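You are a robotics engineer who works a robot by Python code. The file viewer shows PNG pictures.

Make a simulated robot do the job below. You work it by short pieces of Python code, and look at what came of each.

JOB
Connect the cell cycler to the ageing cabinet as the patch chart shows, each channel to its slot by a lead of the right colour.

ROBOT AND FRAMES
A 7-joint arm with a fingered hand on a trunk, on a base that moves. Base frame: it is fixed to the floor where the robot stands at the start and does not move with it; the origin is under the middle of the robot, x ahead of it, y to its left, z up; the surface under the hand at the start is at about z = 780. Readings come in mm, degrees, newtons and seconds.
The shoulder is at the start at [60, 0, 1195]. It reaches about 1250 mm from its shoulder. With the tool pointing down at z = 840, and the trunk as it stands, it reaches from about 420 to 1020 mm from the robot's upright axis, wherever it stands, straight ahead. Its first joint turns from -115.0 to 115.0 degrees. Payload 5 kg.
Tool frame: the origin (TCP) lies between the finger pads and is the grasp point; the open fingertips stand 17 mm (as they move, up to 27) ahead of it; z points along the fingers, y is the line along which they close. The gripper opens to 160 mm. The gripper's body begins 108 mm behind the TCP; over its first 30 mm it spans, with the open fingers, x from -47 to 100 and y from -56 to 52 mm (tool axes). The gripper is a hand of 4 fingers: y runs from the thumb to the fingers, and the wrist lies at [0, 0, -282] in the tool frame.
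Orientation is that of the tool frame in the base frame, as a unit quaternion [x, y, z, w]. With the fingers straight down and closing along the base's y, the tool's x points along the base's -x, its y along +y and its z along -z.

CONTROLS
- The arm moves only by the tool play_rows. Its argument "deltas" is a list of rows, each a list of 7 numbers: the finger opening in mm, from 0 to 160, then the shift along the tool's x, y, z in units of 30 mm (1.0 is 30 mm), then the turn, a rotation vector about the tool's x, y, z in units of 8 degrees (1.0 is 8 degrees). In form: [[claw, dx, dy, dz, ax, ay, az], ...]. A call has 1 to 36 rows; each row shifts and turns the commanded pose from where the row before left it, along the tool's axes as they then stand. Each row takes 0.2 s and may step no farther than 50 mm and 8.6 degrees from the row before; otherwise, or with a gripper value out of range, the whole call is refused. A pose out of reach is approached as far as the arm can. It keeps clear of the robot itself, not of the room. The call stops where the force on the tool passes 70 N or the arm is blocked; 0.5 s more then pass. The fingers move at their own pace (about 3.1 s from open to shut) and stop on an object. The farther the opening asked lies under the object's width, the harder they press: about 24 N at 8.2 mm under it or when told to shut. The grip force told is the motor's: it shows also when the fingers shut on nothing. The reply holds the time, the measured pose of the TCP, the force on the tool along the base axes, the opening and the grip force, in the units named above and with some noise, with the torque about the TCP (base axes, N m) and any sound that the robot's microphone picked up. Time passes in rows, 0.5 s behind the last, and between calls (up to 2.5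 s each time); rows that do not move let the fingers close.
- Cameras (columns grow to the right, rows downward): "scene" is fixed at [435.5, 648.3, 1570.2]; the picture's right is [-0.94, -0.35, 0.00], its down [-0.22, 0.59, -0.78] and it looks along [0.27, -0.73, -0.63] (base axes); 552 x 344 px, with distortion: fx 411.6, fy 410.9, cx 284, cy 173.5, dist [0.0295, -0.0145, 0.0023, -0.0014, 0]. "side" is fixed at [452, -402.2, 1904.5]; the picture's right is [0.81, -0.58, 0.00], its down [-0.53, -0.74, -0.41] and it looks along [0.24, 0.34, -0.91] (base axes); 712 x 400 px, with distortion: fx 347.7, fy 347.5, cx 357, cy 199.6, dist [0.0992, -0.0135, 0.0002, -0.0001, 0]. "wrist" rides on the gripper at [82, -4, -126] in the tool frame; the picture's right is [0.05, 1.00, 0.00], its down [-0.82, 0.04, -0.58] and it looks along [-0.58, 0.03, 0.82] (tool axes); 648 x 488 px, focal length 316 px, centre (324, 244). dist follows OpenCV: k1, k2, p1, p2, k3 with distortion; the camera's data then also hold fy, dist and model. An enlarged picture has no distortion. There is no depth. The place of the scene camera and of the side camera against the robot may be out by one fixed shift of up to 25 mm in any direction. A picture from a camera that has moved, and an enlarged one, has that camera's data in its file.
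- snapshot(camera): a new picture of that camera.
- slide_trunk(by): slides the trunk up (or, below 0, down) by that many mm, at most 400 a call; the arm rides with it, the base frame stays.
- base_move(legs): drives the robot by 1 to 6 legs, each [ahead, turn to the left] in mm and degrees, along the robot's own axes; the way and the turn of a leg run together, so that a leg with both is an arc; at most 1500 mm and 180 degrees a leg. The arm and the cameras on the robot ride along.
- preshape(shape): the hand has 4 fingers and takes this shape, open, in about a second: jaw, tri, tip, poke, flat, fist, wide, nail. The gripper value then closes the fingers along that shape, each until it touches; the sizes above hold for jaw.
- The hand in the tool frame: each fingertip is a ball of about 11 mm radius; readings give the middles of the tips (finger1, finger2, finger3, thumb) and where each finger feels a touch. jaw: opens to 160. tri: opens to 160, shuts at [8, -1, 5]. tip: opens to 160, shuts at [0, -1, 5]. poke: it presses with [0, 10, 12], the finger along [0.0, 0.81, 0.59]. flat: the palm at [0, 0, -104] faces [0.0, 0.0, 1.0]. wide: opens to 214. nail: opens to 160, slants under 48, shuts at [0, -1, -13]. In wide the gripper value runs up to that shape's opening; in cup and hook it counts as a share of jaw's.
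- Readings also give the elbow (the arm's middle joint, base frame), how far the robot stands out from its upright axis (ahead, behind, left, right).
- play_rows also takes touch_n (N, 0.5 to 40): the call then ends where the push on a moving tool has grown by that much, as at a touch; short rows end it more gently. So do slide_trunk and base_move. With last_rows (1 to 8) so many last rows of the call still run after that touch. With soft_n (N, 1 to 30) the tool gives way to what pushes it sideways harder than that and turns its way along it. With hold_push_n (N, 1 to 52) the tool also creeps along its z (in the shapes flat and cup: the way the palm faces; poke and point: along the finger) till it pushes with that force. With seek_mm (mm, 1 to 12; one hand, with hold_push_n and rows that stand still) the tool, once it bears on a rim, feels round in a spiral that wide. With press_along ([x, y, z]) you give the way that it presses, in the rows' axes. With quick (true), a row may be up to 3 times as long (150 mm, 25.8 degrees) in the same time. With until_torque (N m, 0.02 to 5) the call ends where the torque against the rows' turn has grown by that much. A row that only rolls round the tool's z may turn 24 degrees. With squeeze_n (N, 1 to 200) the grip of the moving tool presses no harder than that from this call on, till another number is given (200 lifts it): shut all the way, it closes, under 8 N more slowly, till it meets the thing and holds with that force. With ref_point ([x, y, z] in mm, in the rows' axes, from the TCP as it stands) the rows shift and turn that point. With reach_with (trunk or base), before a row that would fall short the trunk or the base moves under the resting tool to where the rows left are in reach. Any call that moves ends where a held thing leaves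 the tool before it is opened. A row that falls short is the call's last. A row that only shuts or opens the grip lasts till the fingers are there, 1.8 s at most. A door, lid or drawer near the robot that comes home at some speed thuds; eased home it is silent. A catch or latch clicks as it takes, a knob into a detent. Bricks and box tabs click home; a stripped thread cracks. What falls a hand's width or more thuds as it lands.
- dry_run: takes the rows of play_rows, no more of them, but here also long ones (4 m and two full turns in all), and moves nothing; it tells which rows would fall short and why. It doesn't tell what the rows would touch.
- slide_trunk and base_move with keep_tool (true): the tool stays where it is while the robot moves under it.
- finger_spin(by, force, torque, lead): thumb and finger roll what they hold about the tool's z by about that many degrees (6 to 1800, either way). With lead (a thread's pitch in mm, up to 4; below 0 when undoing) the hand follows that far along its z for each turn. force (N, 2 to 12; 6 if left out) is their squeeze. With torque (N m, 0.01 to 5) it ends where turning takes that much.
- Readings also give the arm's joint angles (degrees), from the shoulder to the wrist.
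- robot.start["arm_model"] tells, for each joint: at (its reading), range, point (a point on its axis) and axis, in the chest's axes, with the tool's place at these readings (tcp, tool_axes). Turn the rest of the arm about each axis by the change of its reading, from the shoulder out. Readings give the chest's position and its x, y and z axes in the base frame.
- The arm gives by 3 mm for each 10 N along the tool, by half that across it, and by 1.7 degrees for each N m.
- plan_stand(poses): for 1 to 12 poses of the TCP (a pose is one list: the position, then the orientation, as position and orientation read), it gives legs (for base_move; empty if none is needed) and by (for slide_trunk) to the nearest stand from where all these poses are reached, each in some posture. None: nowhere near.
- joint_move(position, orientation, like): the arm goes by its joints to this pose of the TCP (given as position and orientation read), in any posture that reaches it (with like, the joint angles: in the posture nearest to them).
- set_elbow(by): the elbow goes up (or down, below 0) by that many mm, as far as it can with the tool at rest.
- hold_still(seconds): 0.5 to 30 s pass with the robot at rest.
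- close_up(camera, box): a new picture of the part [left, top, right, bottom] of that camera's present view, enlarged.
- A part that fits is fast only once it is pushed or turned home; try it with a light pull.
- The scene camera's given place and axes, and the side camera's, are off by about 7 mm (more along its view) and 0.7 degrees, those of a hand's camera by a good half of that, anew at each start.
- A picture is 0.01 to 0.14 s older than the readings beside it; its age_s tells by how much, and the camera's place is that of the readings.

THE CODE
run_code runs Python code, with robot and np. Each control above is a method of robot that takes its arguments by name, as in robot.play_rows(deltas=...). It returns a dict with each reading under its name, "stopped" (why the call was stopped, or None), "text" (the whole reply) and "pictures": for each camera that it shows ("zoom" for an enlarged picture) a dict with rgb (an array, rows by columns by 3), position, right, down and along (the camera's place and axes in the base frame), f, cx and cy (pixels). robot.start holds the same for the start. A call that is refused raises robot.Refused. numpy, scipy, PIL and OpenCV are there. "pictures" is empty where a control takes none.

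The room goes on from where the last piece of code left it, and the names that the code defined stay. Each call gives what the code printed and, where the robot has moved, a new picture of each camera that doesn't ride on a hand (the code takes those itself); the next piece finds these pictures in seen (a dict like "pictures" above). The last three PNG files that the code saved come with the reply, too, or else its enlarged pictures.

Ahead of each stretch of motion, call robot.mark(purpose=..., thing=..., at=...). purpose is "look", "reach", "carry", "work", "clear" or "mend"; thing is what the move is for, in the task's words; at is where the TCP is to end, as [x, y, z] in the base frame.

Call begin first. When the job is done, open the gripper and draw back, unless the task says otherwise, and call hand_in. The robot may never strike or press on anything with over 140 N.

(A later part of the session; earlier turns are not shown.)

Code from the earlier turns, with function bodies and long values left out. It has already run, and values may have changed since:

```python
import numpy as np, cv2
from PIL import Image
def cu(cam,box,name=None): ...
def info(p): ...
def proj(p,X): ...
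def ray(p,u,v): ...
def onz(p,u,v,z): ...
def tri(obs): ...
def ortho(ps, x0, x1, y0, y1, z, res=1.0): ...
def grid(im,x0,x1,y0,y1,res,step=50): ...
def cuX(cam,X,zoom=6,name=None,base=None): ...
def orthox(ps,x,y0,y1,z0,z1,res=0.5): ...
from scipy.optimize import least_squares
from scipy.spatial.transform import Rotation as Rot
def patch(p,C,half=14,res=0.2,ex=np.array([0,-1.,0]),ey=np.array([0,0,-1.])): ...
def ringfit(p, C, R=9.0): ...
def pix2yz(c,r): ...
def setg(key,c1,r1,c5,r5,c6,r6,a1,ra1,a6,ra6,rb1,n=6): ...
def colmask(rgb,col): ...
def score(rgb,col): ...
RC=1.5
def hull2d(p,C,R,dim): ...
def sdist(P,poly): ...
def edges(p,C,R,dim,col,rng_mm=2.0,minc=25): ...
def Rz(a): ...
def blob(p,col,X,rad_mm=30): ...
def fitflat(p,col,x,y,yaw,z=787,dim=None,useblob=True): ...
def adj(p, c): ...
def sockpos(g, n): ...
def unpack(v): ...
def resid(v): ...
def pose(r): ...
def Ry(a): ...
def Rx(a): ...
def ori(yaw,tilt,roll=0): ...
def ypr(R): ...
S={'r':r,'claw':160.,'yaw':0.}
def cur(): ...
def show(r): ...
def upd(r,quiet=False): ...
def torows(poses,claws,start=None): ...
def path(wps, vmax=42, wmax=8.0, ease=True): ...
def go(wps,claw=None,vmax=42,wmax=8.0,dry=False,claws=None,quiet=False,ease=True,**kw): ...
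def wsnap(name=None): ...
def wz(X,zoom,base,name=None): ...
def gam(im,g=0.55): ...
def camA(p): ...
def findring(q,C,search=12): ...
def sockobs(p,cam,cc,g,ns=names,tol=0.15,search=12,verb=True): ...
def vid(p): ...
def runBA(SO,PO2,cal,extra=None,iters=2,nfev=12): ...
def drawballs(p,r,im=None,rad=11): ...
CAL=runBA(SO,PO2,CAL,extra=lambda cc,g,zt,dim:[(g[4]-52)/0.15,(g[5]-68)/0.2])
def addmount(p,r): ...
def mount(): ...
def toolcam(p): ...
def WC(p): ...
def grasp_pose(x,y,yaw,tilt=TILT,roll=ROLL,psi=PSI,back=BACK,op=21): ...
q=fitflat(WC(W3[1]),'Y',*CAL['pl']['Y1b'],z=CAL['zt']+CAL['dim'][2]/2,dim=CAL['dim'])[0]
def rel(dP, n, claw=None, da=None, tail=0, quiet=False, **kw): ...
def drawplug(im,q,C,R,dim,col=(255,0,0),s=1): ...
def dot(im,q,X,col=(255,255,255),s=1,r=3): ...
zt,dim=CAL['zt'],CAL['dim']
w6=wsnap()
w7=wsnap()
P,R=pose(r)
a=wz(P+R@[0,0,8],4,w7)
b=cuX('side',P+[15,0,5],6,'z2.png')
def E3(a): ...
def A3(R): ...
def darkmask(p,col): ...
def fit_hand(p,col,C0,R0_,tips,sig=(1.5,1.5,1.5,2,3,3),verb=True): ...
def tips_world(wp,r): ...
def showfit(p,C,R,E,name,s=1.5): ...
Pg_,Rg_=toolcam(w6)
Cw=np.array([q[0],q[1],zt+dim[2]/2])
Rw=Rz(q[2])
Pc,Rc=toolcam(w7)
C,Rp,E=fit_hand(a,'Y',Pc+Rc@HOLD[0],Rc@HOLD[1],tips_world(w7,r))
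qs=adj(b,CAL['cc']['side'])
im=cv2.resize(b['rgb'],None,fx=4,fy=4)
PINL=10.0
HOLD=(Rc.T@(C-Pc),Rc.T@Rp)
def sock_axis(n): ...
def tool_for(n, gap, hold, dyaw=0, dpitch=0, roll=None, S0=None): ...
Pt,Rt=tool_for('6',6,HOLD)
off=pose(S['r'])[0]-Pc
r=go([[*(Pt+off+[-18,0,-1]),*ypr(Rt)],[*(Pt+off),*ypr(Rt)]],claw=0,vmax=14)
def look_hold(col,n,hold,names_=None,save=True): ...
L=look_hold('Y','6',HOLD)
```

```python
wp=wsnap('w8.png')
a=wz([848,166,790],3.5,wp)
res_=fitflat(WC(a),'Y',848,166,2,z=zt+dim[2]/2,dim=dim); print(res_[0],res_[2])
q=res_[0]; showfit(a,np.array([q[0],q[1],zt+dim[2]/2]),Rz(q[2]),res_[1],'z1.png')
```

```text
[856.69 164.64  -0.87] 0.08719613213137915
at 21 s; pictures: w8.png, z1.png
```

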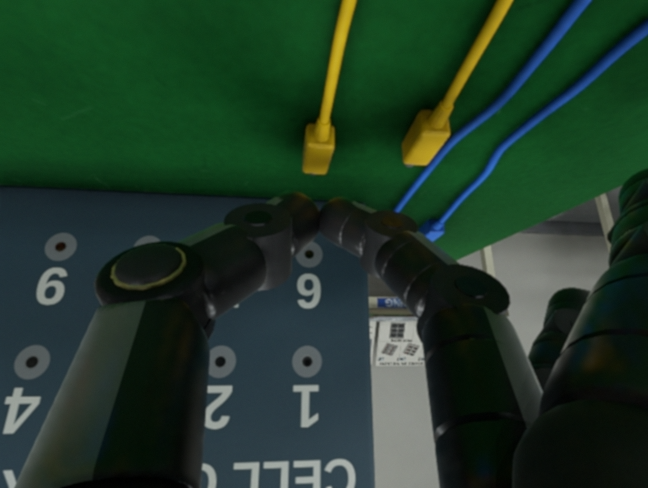

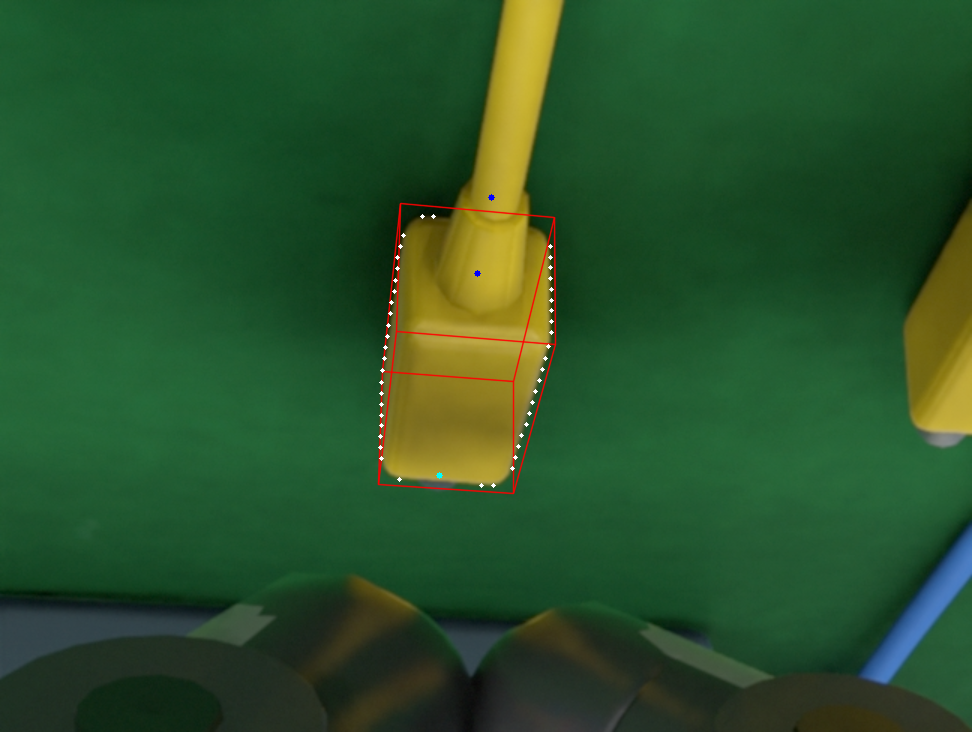

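```python
def refine(pics,so,verb=True):
    if not so: return np.zeros(6)
    def res(d):
        r=[d/np.array([.9,.9,.9,.12,.12,.12])]
        for cam,n,p,uv in so: r.append((proj(WC(adj(p,d)),sockpos(CAL['g'],n))-uv)/p['f']*((sockpos(CAL['g'],n)-p['position'])@p['along'])/0.12)
        return np.concatenate(r)
    f=least_squares(res,np.zeros(6),loss='soft_l1'); d=f.x
    for p in pics:
        p2=adj(p,d)
        for k in('position','right','down','along'): p[k]=p2[k]
    if verb: print('refine',d,'n',len(so),'rms',np.sqrt(np.mean(f.fun[6:]**2))*0.12)
    return d
wide=wz([927,120,850],1.5,wp); so=sockobs(wide,'wrist',CAL['cc'],CAL['g'],search=5)
refine([wp,a,wide],so)
q=fitflat(WC(a),'Y',*q,z=zt+dim[2]/2,dim=dim,useblob=False)[0]; print(q)
TILT,ROLL,PSI,BACK=45.,2.,6.,6.5
def grasp_pose(x,y,yaw,tilt=None,roll=None,psi=None,back=None,op=21):
    tilt=TILT if tilt is None else tilt; roll=ROLL if roll is None else roll; psi=PSI if psi is None else psi; back=BACK if back is None else back
    R=ori(yaw+psi,tilt,roll); c=np.array([x,y,0.])-back*Rz(yaw)[:,0]
    P=c-R@np.array([0,-1.5,5.]); P[2]=CAL['zt']-(R@[7.7,-26.3,19.2])[2]
    return P,np.array([yaw+psi,tilt,roll])
Pg,ag=grasp_pose(*q); print(Pg,ag)
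Pc,Rc=toolcam(wp); off=pose(S['r'])[0]-Pc; print(off)
robot.mark(purpose='mend',thing='yellow lead, plug for channel 6',at=[float(x) for x in Pg])
r=go([[*(Pg+off+[1,0,18]),*ag],[*(Pg+off+[0,0,3]),*ag]],claw=21,vmax=7,wmax=2)
r=rel([0,0,-9],6,touch_n=6.0); print(r['fingertips'],r.get('touch'))
w9=wsnap(); print(toolcam(w9)[0],ypr(toolcam(w9)[1]))
P,R=pose(r); a=wz(P+R@[0,0,8],3,w9); Image.fromarray(cv2.resize(drawballs(a,r),None,fx=1.5,fy=1.5)).save('z1.png')
b=cuX('side',P+[15,0,5],6,'z2.png')
```

```text
1 [ 0.    0.53 -0.95] 9.14 0.02 0.96
2 [ 0.    0.56 -0.91] 9.12 0.04 0.79
6 [ 0.    0.46 -0.89] 9.14 0.04 0.83
9 [ 0.    0.57 -0.73] 9.12 0.03 0.96
refine [-0.42  0.66 -0.39 -0.05 -0.01  0.05] n 4 rms 0.011882963417638332
[857.91 164.32  -1.33]
[847.78 165.56 801.06] [ 4.67 45.    2.  ]
[-0.17  0.3  -0.75]
t 22.8 P [847.7 166.6 804.5] ypr [ 4.48 45.05  2.12] F [0.0, -0.2, -0.4] M [0.02, -0.02, -0.02] w 21.3 g 0.0 stop None
t 24.6 P [848.2 164.9 798.7] ypr [ 4.58 44.94  2.08] F [-0.2, 1.0, 2.7] M [-0.03, 0.01, -0.01] w 20.0 g 0.0 stop stopped in row 6: the force on the tool changed by as much as was asked; the commanded pose now lies on the row's line, as far along as the tool got
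[[30.2, 124.9, -14.5], [0.3, 20.7, 6.0], [-30.4, 124.8, -15.4], [-0.3, -22.2, 3.4]] [None, None, None, [8.2, -26.0, 19.0]]
[847.83 165.32 799.2 ] [ 4.51 45.11  1.99]
at 25 s; pictures: scene, side, z1.png, z2.png
```

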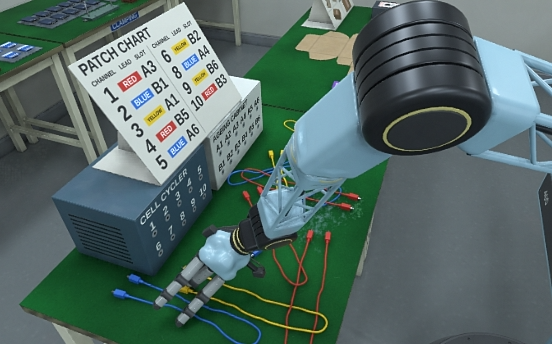

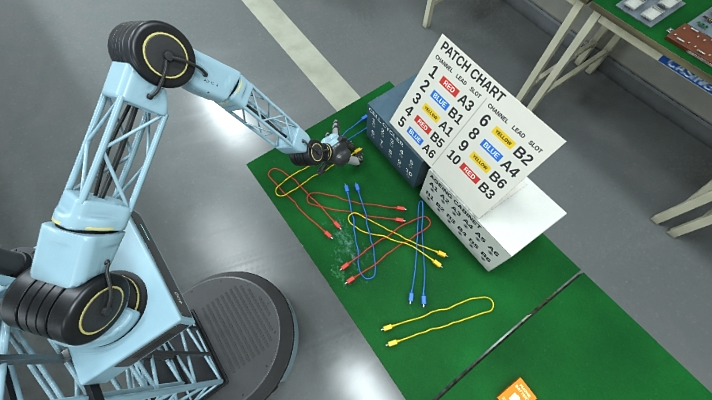

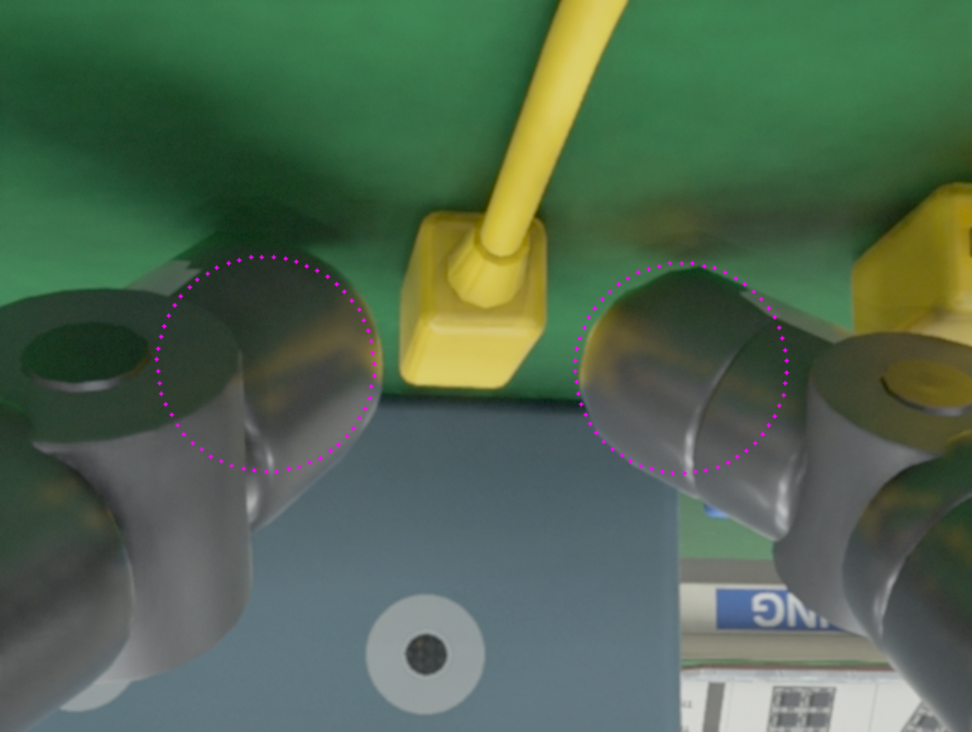

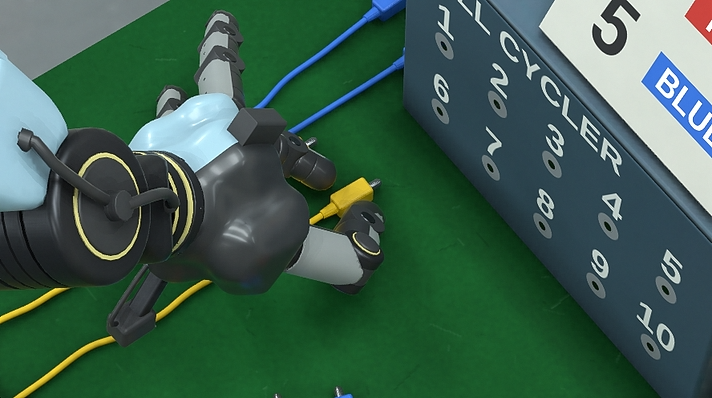

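```python
r=rel([0,0,-3],2,da=[0,0,-0.5]); print(r['fingertips'],r.get('touch'))
w9=wsnap(); P,R=pose(r); a0=wz(P+R@[0,0,8],4,w9)
r=upd(robot.play_rows(deltas=[[0,0,0,0,0,0,0]],squeeze_n=9)); S['claw']=0; print(r['fingertips'],r.get('touch'))
w9=wsnap(); P,R=pose(r); a1=wz(P+R@[0,0,8],4,w9)
Image.fromarray(np.hstack([gam(a0['rgb'],.7),gam(a1['rgb'],.7)])).save('z1.png')
```

```text
t 25.4 P [847.7 164.8 798.3] ypr [ 4.53 45.49  1.33] F [-0.7, 0.7, 8.8] M [-0.24, -0.08, 0.01] w 20.0 g 0.1 stop None
[[30.2, 124.9, -14.5], [0.3, 20.7, 6.0], [-30.4, 124.8, -15.4], [1.0, -21.2, 3.8]] [None, None, None, [7.5, -25.2, 18.7]]
t 26.9 P [846.5 163.7 800. ] ypr [ 4.62 45.13  1.56] F [0.1, -2.6, 10.0] M [0.14, 0.02, 0.02] w 8.0 g 8.4 stop None
[[30.2, 120.1, -11.1], [-0.3, 12.0, 6.6], [-29.6, 112.3, -5.0], [0.0, -18.4, 4.0]] [[37.0, 119.9, -4.0], [2.4, 4.1, 7.3], None, [4.7, -15.7, 14.7]]
at 27 s; pictures: scene, side, z1.png
```

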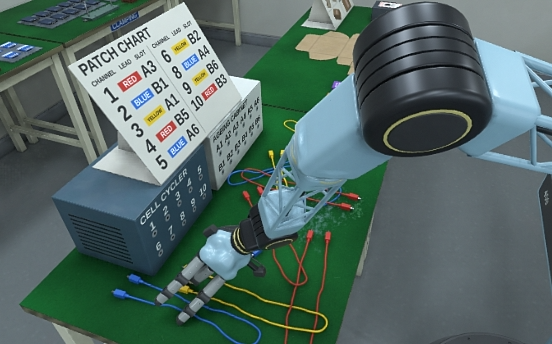

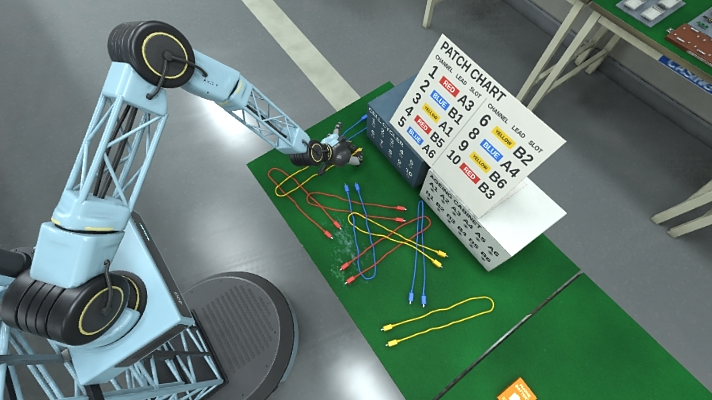

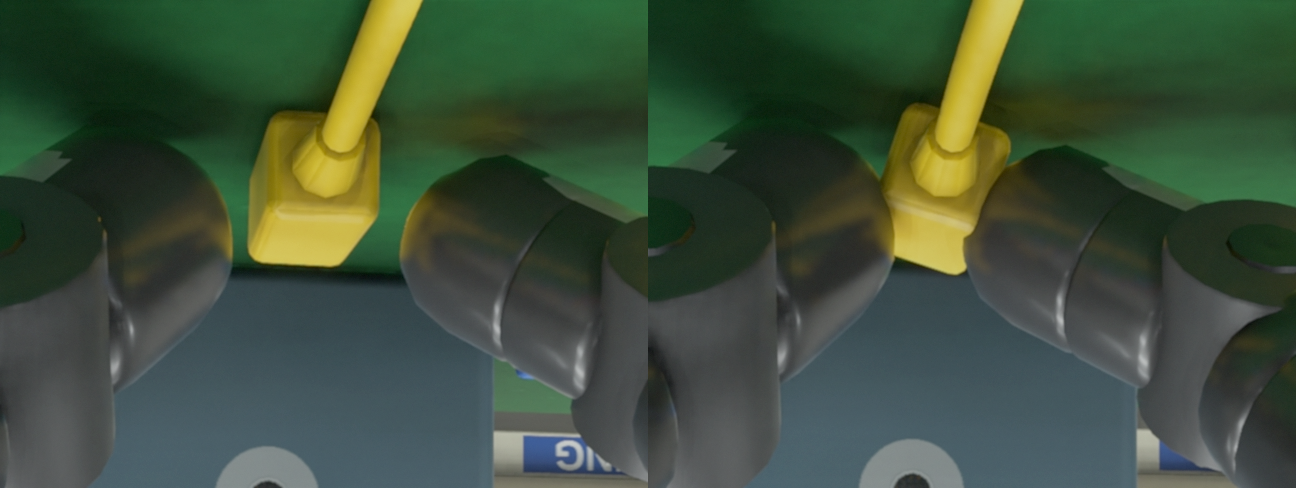

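```python
robot.mark(purpose='mend',thing='yellow lead, plug for channel 6',at=[848,166,797])
# commanded pose lay about 3.5 mm under the touch height; rows are relative to it
r=upd(robot.play_rows(deltas=torows([(pose(S['r'])[0]+[0,0,4.5*k],ori(*(cur()[2]+[0,0,-3.3*k]))) for k in (0.33,0.67,1,1)],[21]*4))); S['claw']=21
print(r['fingertips'],r.get('touch'))
def pads(p,wp):
    # inner extremes of the two pads along the tool's y, from the picture
    Pc,Rc=toolcam(wp); q=WC(p); out=[]
    f=p['rgb'].astype(np.float32); 
    return Pc,Rc
w9=wsnap(); Pc,Rc=toolcam(w9); print(Pc,ypr(Rc)); a0=wz(Pc+Rc@[0,0,8],4,w9)
C,Rp,E=fit_hand(a0,'Y',np.array([q[0],q[1],zt+dim[2]/2]),Rz(q[2]),[],sig=(2,2,2,3,1,1)); print(C,A3(Rp),Rc.T@(C-Pc))
im=showfit(a0,C,Rp,E,None)
for y in range(-14,15,2): dot(im,WC(a0),Pc+Rc@[0,y,5],(255,0,0) if y==0 else (255,255,255),s=1.5,r=2)
Image.fromarray(im).save('z1.png')
```

```text
t 28.2 P [848.1 164.3 802. ] ypr [ 4.63 44.68 -0.79] F [0.9, -3.8, 4.4] M [0.52, 0.18, 0.06] w 21.9 g 0.1 stop None
[[29.7, 122.2, -12.9], [0.5, 19.8, 6.2], [-29.3, 118.8, -10.2], [0.2, -24.3, 4.2]] [[36.2, 123.0, -6.9], None, None, None]
[849.06 163.81 800.36] [ 4.77 44.55 -0.76]
fit [ 1.21  0.25 -2.43  3.08 -0.4   0.39] n 39 med 0.04569679934803593
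[859.12 164.55 785.06] [ 1.75 -0.4   0.39] [ 3.54  0.1  17.97]
at 28 s; pictures: scene, side, z1.png
```

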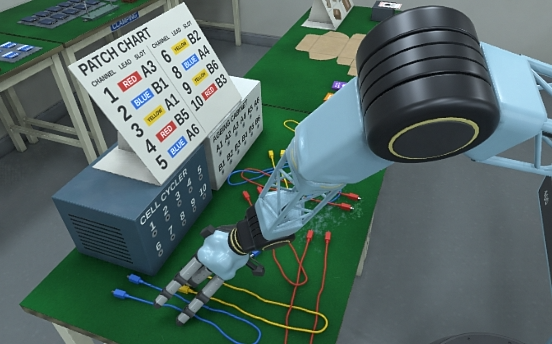

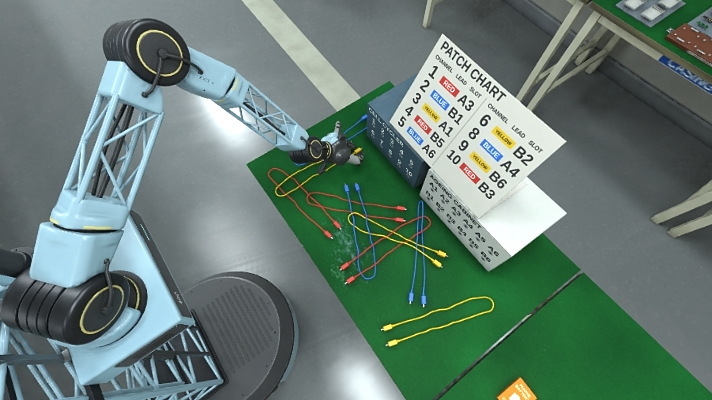

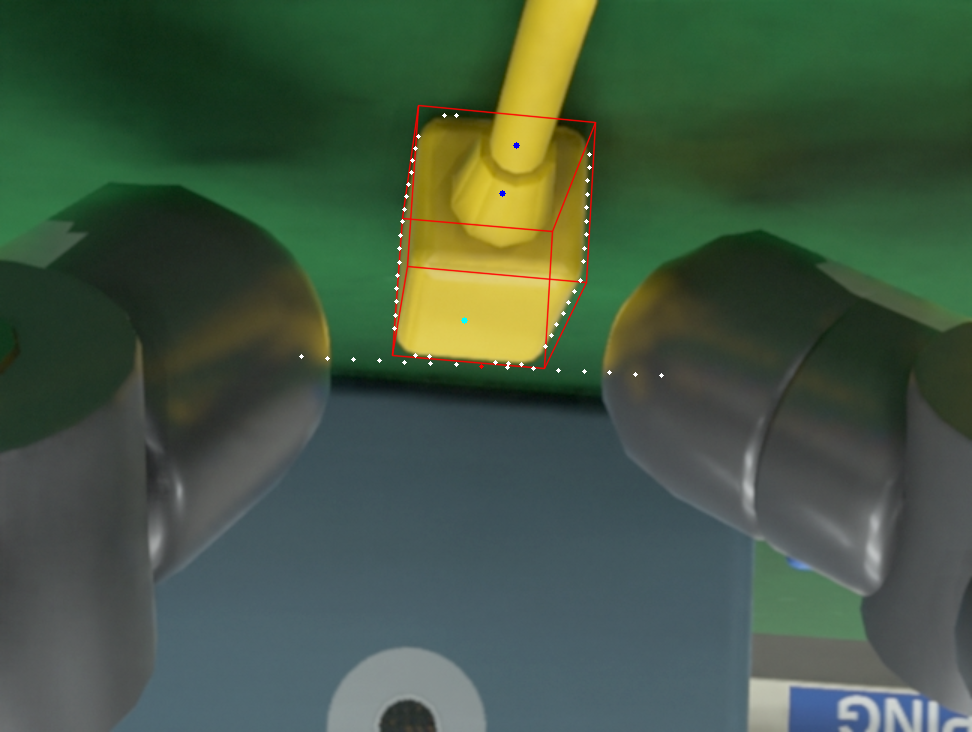

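```python
def pre_look(col,Cg,yaw,save=True):
    wp=wsnap(); Pc,Rc=toolcam(wp); a0=wz(Pc+Rc@[0,0,8],4,wp)
    C,Rp,E=fit_hand(a0,col,np.array(Cg,float),Rz(yaw),[],sig=(2.5,2.5,2.5,3,0.5,0.5),verb=False)
    pin=Pc+Rc@[0,-1.2,5]; d=Rp.T@(pin-C)
    print('pinch vs plug centre (along, left, up)',d,'ball height',round(d[2]+CAL['dim'][2]/2,1),'psi',round((ypr(Rc)[0]-A3(Rp)[0]+180)%360-180,1),'roll',round(ypr(Rc)[2],1),'n',len(E))
    im=showfit(a0,C,Rp,E,None,s=1)
    for y in range(-14,15,2): dot(im,WC(a0),Pc+Rc@[0,y,5],(255,0,0) if y==0 else (255,255,255),r=1)
    if save: Image.fromarray(im).save('z1.png')
    return dict(d=d,C=C,Rp=Rp,Pc=Pc,Rc=Rc,im=im,hold=(Rc.T@(C-Pc),Rc.T@Rp))
r=rel([0,3.0,-2.8],3,tail=1); print(r['fingertips'],r.get('touch'))
G=pre_look('Y',[859,164.5,786.5],1.7)
```

```text
t 29.5 P [846.4 166.6 800.9] ypr [ 4.83 44.43 -0.61] F [1.2, -4.1, 5.4] M [0.62, 0.22, 0.09] w 21.1 g 0.1 stop None
[[30.8, 125.9, -15.5], [-0.1, 20.9, 6.2], [-30.5, 123.4, -13.1], [0.2, -24.3, 4.2]] [[35.5, 126.6, -9.6], None, None, None]
pinch vs plug centre (along, left, up) [-7.08  1.73  9.13] ball height 15.5 psi 3.0 roll -0.5 n 40
at 29 s; pictures: scene, side, z1.png
```

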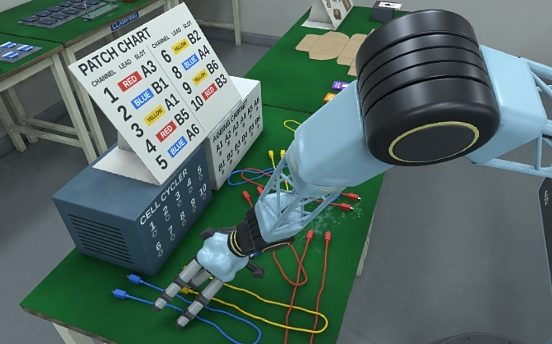

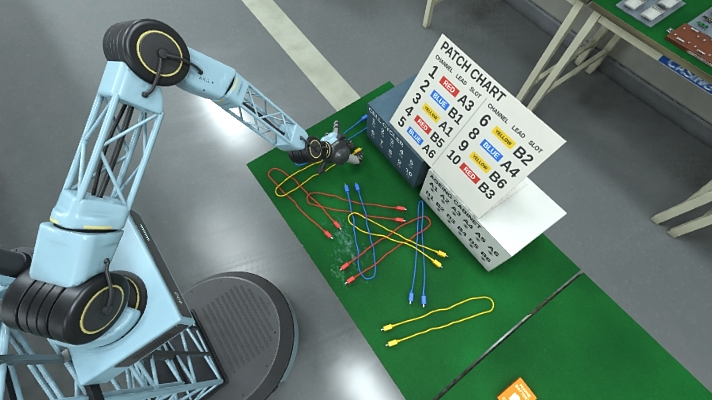

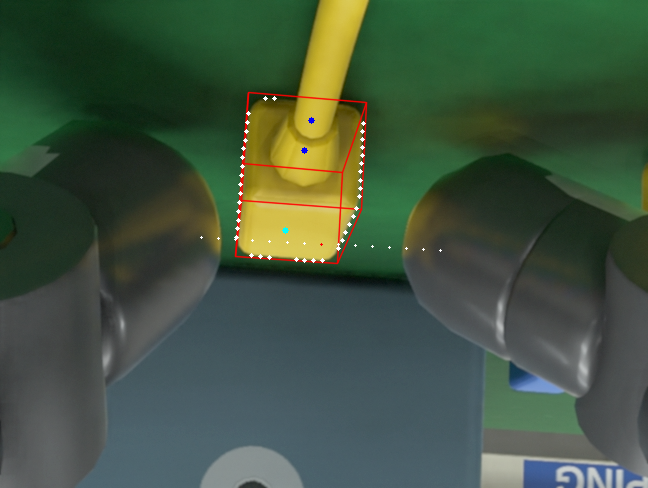

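```python
r=rel([0,-0.2,-1.3],1,tail=1); print(r.get('touch'))
G=pre_look('Y',G['C'],1.7,save=False)
r=upd(robot.play_rows(deltas=[[0,0,0,0,0,0,0]],squeeze_n=9)); S['claw']=0; print(r['fingertips'],r.get('touch'))
w9=wsnap(); Pc,Rc=toolcam(w9); a1=wz(Pc+Rc@[0,0,8],4,w9)
Image.fromarray(np.hstack([G['im'],gam(a1['rgb'],.7)])).save('z1.png')
```

```text
t 30.1 P [846.1 166.9 800.4] ypr [ 4.51 44.59 -0.49] F [0.6, -4.4, 7.4] M [0.8, 0.29, 0.08] w 21.1 g 0.1 stop None
[[35.6, 125.9, -10.1], None, None, None]
pinch vs plug centre (along, left, up) [-7.81  1.96  8.77] ball height 15.1 psi 3.1 roll -0.3 n 40
t 31.2 P [848.4 167.8 798.4] ypr [ 4.6  44.59 -0.27] F [-0.2, -0.9, 8.2] M [0.94, 0.35, 0.06] w 10.0 g 9.2 stop None
[[29.8, 124.7, -15.1], [-0.7, 14.6, 6.6], [-30.1, 117.5, -7.6], [-0.6, -16.8, 4.5]] [[36.0, 125.8, -9.1], [1.6, 7.3, 5.4], None, [1.5, -6.1, 5.9]]
at 31 s; pictures: scene, side, z1.png
```

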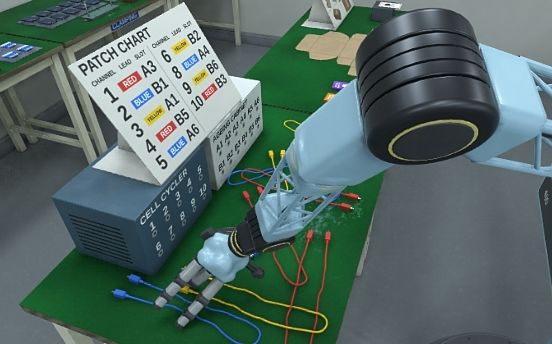

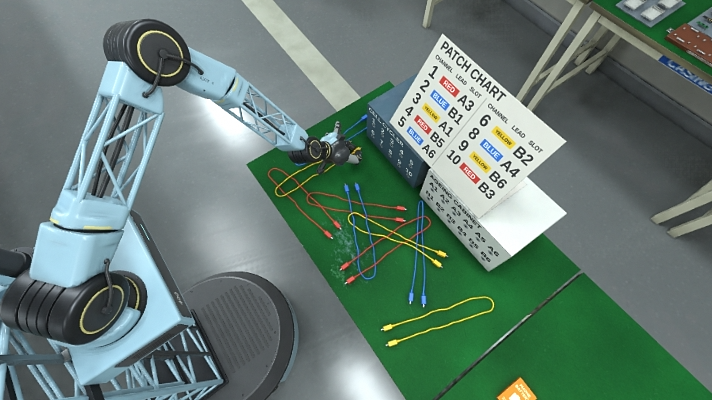

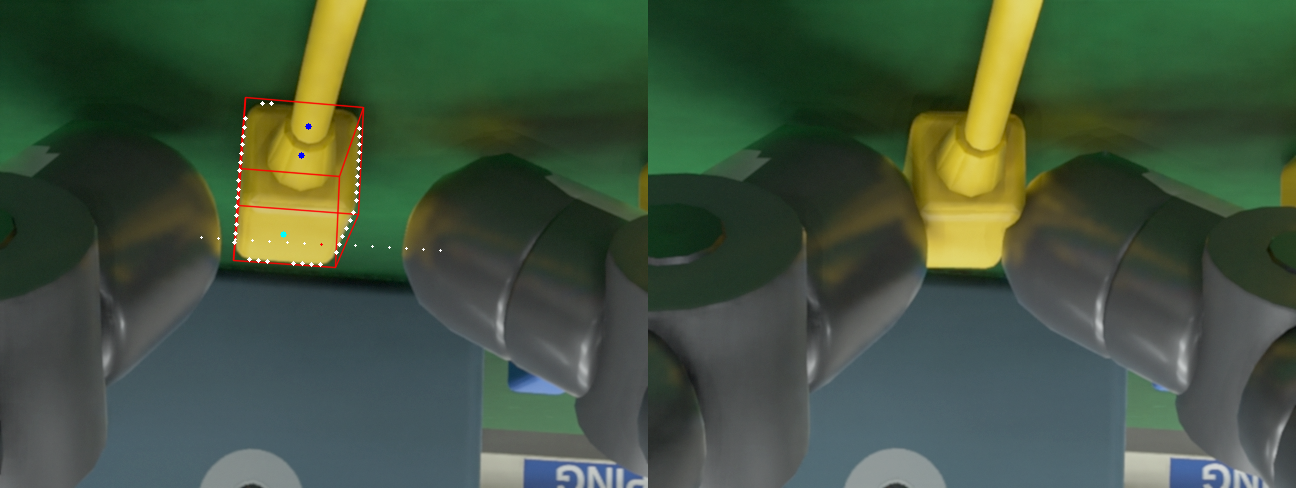

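```python
def tips_world(wp,r=None):
    Pc,Rc=toolcam(wp); return [(Pc+Rc@np.array([0.1,14.5,6.0]),11.8),(Pc+Rc@np.array([-0.3,-17.6,4.]),13.5)]
h0=G['hold']; h0=(h0[0]+[-0.5,1.5,-0.5],h0[1]@E3([0,0,-4]))
C,Rp,E=fit_hand(a1,'Y',Pc+Rc@h0[0],Rc@h0[1],tips_world(w9)); HOLD=(Rc.T@(C-Pc),Rc.T@Rp); print(HOLD[0],A3(Rp))
def tool_for(n,gap,hold,hand_roll=4.0,S0=None,dyaw=0,dpitch=0):
    S0=sockpos(CAL['g'],n) if S0 is None else S0; ax=Rz(sock_axis(n))[:,0]; ro=0
    for i in range(3):
        Rp=E3([sock_axis(n)+dyaw,dpitch,ro]); R=Rp@hold[1].T; ro+=hand_roll-ypr(R)[2]
    tip=S0-gap*ax; Cc=tip-Rp[:,0]*(CAL['dim'][0]/2+PINL)
    return Cc-R@hold[0],R
Pt,Rt=tool_for('6',7,HOLD,hand_roll=2); print(Pt,ypr(Rt))
robot.mark(purpose='carry',thing='yellow lead, plug for channel 6',at=[float(x) for x in Pt])
P=cur()[0]
r=go([[*(P+[3,0,18]),*ypr(Rt)],[*(Pt+[-14,0,0]),*ypr(Rt)],[*(Pt+[0,0,2]),*ypr(Rt)]],vmax=12); print(r['fingertips'],r.get('touch'))
def look_hold(col,n,hold,save=True,sig=(1.0,1.5,1.0,2,2,3)):
    wp=wsnap(); r=S['r']; Pc,Rc=toolcam(wp)
    a=wz(Pc+Rc@[0,0,9],4,wp); wide=wz(Pc+Rc@[0,0,9]+[25,0,10],1.25,wp)
    so=sockobs(wide,'wrist',CAL['cc'],CAL['g'],search=5,verb=False); refine([wp,a,wide],so); print([o[1] for o in so])
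    Pc,Rc=toolcam(wp)
    C,Rp,E=fit_hand(a,col,Pc+Rc@hold[0],Rc@hold[1],tips_world(wp,r),sig=sig)
    tip=C+Rp[:,0]*(CAL['dim'][0]/2+PINL); S0=sockpos(CAL['g'],n)
    print('tool(cam)',Pc,ypr(Rc),'plug',C,A3(Rp),'in tool',Rc.T@(C-Pc),'\ntip-socket',tip-S0)
    b=cuX('side',tip,6)
    if save:
        im1=showfit(a,C,Rp,E,None,s=1.2); dot(im1,WC(a),S0,(255,0,0),s=1.2)
        qs=adj(b,CAL['cc']['side']); im=cv2.resize(b['rgb'],None,fx=4,fy=4,interpolation=cv2.INTER_CUBIC); drawplug(im,qs,C,Rp,CAL['dim'],s=4); dot(im,qs,S0,(255,0,0),s=4)
        u,v_=(proj(qs,tip-[8,0,0])*4).astype(int); u=max(u,250); v_=max(v_,293); h=im1.shape[0]
        Image.fromarray(np.hstack([im1,im[v_-293:v_-293+h,u-250:u+250]])).save('z1.png'); Image.fromarray(wide['rgb']).save('z2.png')
    return dict(wp=wp,a=a,b=b,wide=wide,so=so,C=C,Rp=Rp,Pc=Pc,Rc=Rc,tip=tip,hold=(Rc.T@(C-Pc),Rc.T@Rp))
L=look_hold('Y','6',HOLD)
```

```text
fit [ 0.07  0.79 -0.12 -0.27 -1.04  0.33] n 17 med 0.03626372033966547
[ 0.15 -1.22 16.36] [ 1.52 -1.37 -3.31]
[886.3  165.01 834.78] [ 3.67 43.35  2.  ]
t 33.0 P [887.1 167.3 833.8] ypr [ 3.98 43.96  0.37] F [-0.4, 1.0, -0.8] M [-0.02, 0.01, 0.02] w 11.5 g 3.7 stop None
[[29.9, 103.6, 0.1], [-0.5, 16.7, 6.1], [-30.0, 112.8, -4.7], [0.6, -16.2, 4.1]] [None, [2.5, 7.1, 5.9], None, [1.4, -6.0, 5.8]]
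refine [ 0.06  1.46  0.44 -0.04  0.01 -0.06] n 2 rms 0.0148156688230003
['1', '8']
fit [ 0.13  0.93 -0.08  0.63 -0.17  0.37] n 17 med 0.03388180810023741
tool(cam) [885.79 166.79 834.96] [ 3.91 43.99  0.47] plug [897.21 167.36 822.95] [ 1.27 -0.87 -2.38] in tool [ 0.12 -0.31 16.58] 
tip-socket [-7.24  2.74  0.56]
at 33 s; pictures: scene, side, z1.png, z2.png
```

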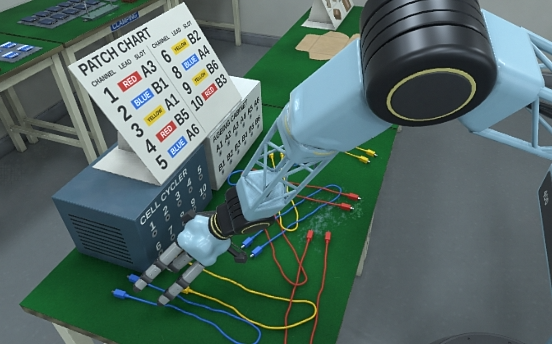

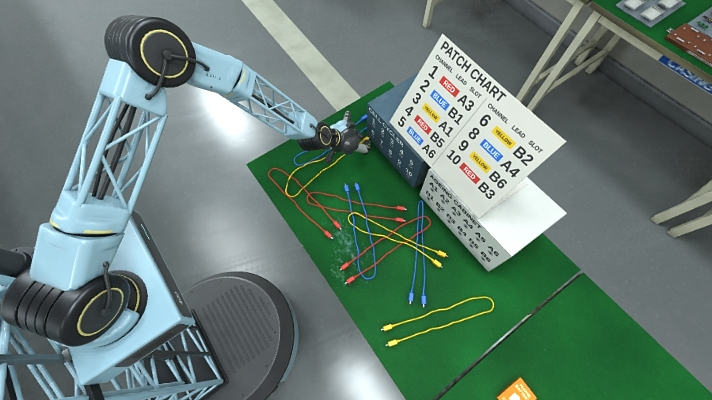

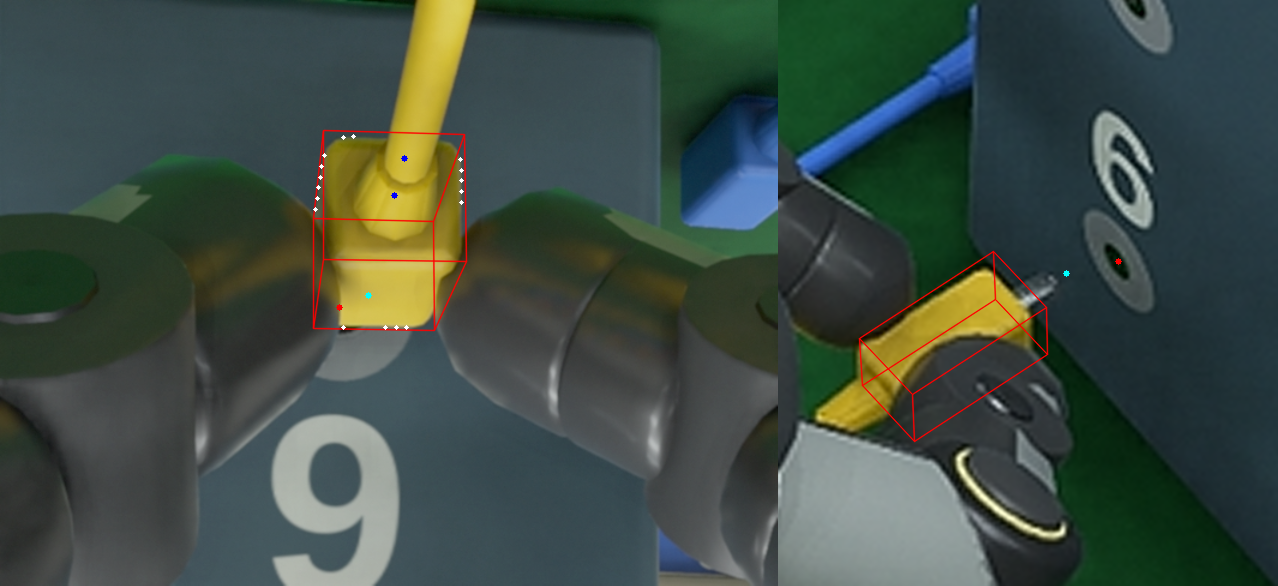

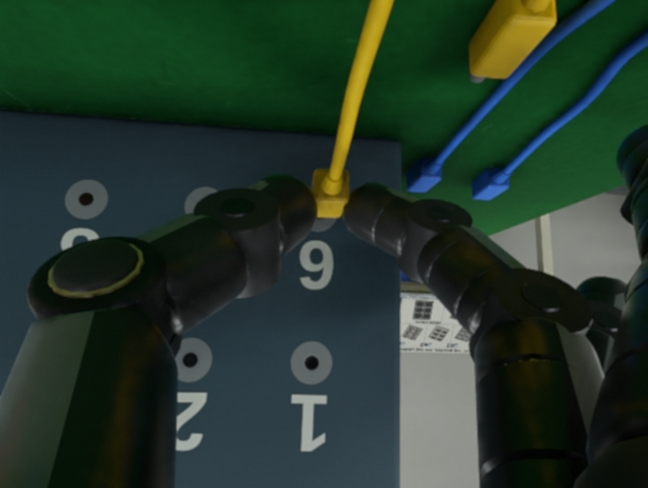

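```python
def move_tip(L,dtip,dyaw,dpitch,n,tail=0,**kw):
    # shift the pin tip by dtip (base axes) and turn the plug about it
    Pc,Rc,tip=L['Pc'],L['Rc'],L['tip']; ps=[]
    for i in range(n):
        k=(i+1)/n; Q=E3([dyaw*k,dpitch*k,0]); ps.append((tip+np.array(dtip)*k+Q@(Pc-tip),Q@Rc))
    ps+=[ps[-1]]*tail
    return upd(robot.play_rows(deltas=torows(ps,[S['claw']]*len(ps),(Pc,Rc)),**kw))
robot.mark(purpose='work',thing='yellow plug into channel 6',at=[903,164,834])
r=move_tip(L,[5.5,-2.74,-0.9],-0.9,0.8,4,squeeze_n=200); print(r['fingertips'],r.get('touch'))
L=look_hold('Y','6',L['hold'])
```

```text
t 34.2 P [890.9 164.8 834.4] ypr [ 2.83 42.83  0.61] F [-1.0, 0.0, -0.4] M [-0.01, -0.02, -0.01] w 9.8 g 11.3 stop None
[[30.3, 95.1, 3.7], [-0.1, 14.8, 6.1], [-29.8, 104.5, 0.0], [0.6, -16.2, 4.1]] [None, [1.4, 7.4, 6.7], None, [1.1, -5.5, 6.4]]
refine [-0.    1.79  0.09 -0.05  0.   -0.04] n 3 rms 0.010493896636798951
['1', '2', '8']
fit [-0.02 -0.2  -0.15  1.27 -0.14 -0.41] n 18 med 0.046712426399199224
tool(cam) [891.79 164.79 834.52] [ 2.86 42.88  0.59] plug [902.97 164.96 822.14] [ 1.5   0.15 -2.71] in tool [ 0.23 -0.51 16.67] 
tip-socket [-1.49  0.44 -0.66]
at 34 s; pictures: scene, side, z1.png, z2.png
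```

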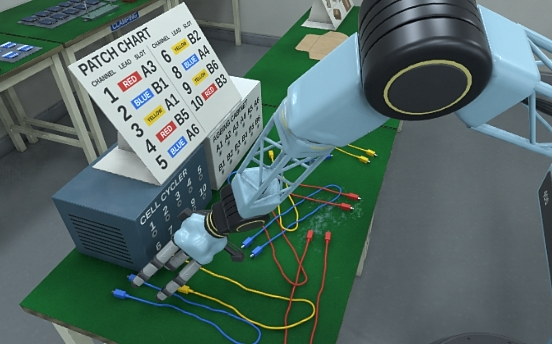

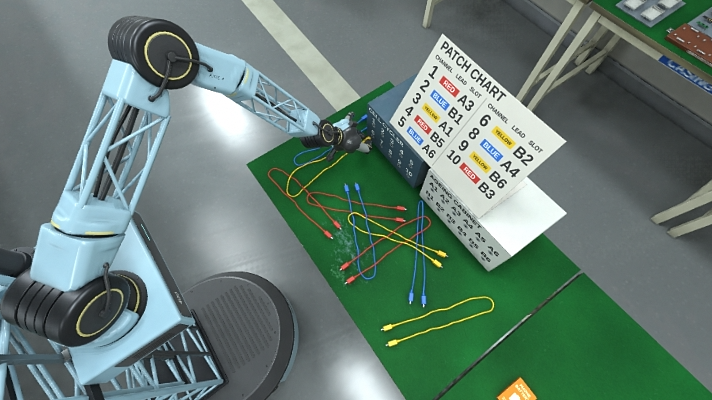

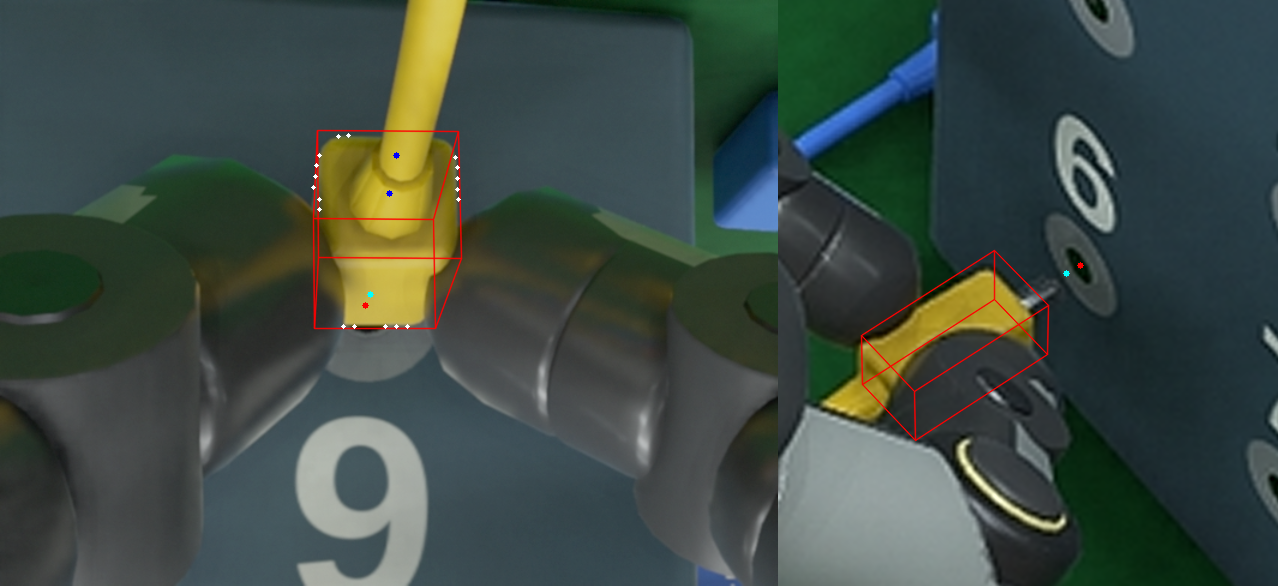

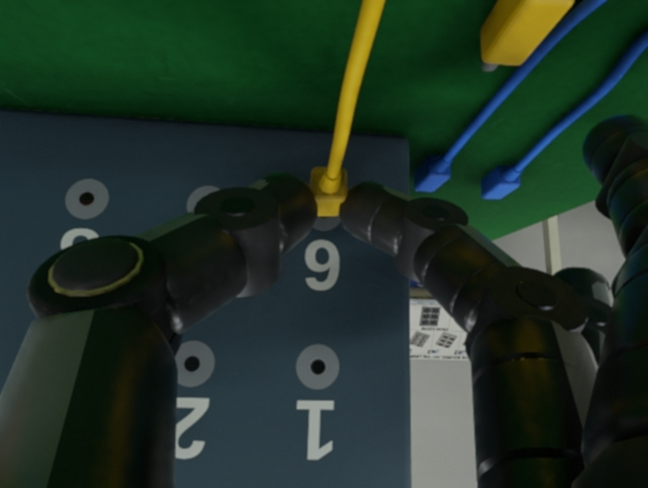

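```python
r=move_tip(L,[15,-0.1,0.2],0,0,10,touch_n=5); print(r['text'])
L2=look_hold('Y','6',L['hold'])
```

```text
t 36.4 P [899.3 163.9 835.6] ypr [ 2.97 42.83  0.68] F [0.8, 2.3, -0.2] M [0.04, -0.04, 0.06] w 9.9 g 23.8 stop stopped in row 9: the force on the tool changed by as much as was asked; the commanded pose now lies on the row's line, as far along as the tool got
clock: 36.4
position: [899.3, 163.9, 835.6]
orientation: [-0.022, 0.931, 0.015, 0.365]
ft_force: [0.8, 2.3, -0.2]
ft_torque: [0.04, -0.04, 0.06]
grip_width: 9.9
grasp_force: 23.8
shape: tip
fingertips: [[30.3, 95.1, 3.7], [0.6, 14.6, 4.4], [-30.2, 99.9, 3.6], [-0.5, -14.8, 2.6]]
touch: [-, [0.9, 7.5, 7.0], -, [2.2, -6.4, 5.4]]
joint angles: [-32.6, 59.3, -26.0, 100.1, -20.4, -19.1, -43.9]
elbow: [449.6, 226.7, 1417.6]
joints allow a turn about the tool's z of: [360.0, -190.0]
trunk travel left (down, up): [-550.0, 440.0]
robot x, y, heading: [3.2, -1.0, -0.1]
stands out: [936.0, 310.0, 350.0, 350.0]
chest position: [-0.4, -0.1, 1194.9]
chest axes: [[1.0, -0.0001, -0.0001], [0.0001, 1.0, -0.0003], [0.0001, 0.0003, 1.0]]
stopped in row 9: the force on the tool changed by as much as was asked; the commanded pose now lies on the row's line, as far along as the tool got
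refine [ 0.17  1.   -0.59 -0.04 -0.01 -0.03] n 2 rms 0.010234106095658656
['1', '8']
fit [-0.14  0.4   0.12  1.16 -1.07  0.25] n 18 med 0.038578769388084126
tool(cam) [899.93 164.03 834.43] [ 2.9  42.86  0.66] plug [910.95 164.62 822.15] [ 2.75 -0.83 -2.38] in tool [ 0.26 -0.11 16.51] 
tip-socket [ 6.47  0.61 -0.25]
at 36 s; pictures: scene, side, z1.png, z2.png
```

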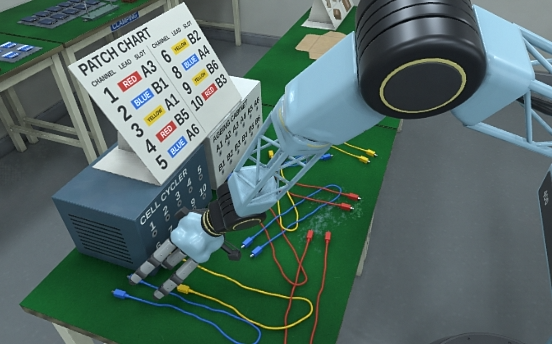

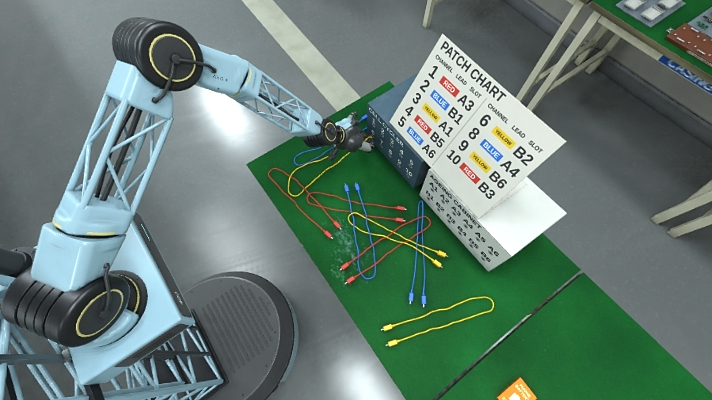

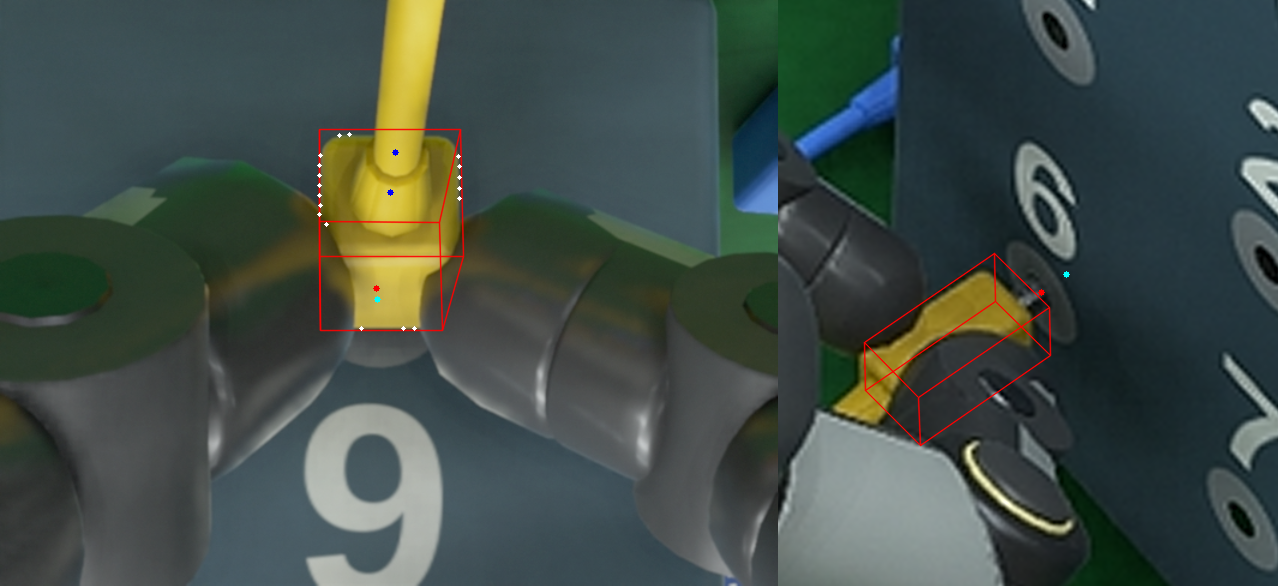

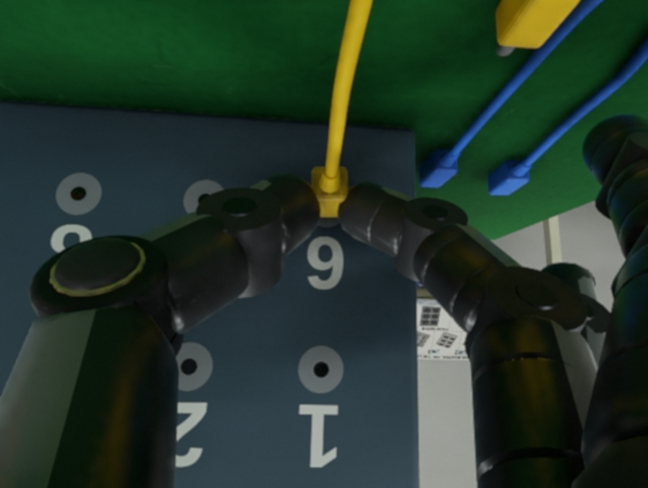

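```python
r=move_tip(L2,[10,0.4,0],0,0,8,tail=2,touch_n=16); print(r['text'])
L3=look_hold('Y','6',L['hold'])
```

```text
t 38.6 P [906.8 164.4 835.4] ypr [ 2.93 42.62  0.58] F [-9.2, 0.8, 1.0] M [0.02, 0.07, 0.01] w 10.6 g 24.6 stop None
clock: 38.6
position: [906.8, 164.4, 835.4]
orientation: [-0.022, 0.931, 0.014, 0.363]
ft_force: [-9.2, 0.8, 1.0]
mean force: [-9.77, 0.83, 1.25]
ft_torque: [0.02, 0.07, 0.01]
grip_width: 10.6
grasp_force: 24.6
shape: tip
fingertips: [[29.8, 94.1, 4.7], [0.6, 14.6, 4.4], [-30.2, 94.4, 3.7], [-0.6, -13.7, 3.2]]
touch: [-, [1.8, 6.8, 7.7], -, [2.1, -4.9, 4.7]]
joint angles: [-31.7, 59.3, -25.2, 98.8, -21.3, -17.8, -43.7]
elbow: [450.6, 220.8, 1417.2]
joints allow a turn about the tool's z of: [360.0, -190.0]
trunk travel left (down, up): [-550.0, 440.0]
robot x, y, heading: [3.1, -1.0, -0.1]
stands out: [943.0, 310.0, 350.0, 350.0]
chest position: [0.5, 0.4, 1195.1]
chest axes: [[1.0, 0.0, 0.0004], [0.0, 1.0, -0.0002], [-0.0004, 0.0002, 1.0]]
heard: snap
refine [ 0.22  1.29 -0.17 -0.04  0.   -0.05] n 2 rms 0.011241558655873028
['1', '8']
fit [-0.39  0.64 -0.67  0.7   0.9  -0.99] n 19 med 0.06641577082079776
tool(cam) [906.31 164.3  835.86] [ 2.95 42.6   0.59] plug [917.02 165.09 822.73] [ 2.25  1.37 -3.7 ] in tool [ 0.99  0.09 16.93] 
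tip-socket [12.54  0.86 -0.57]
at 39 s; pictures: scene, side, z1.png, z2.png
```

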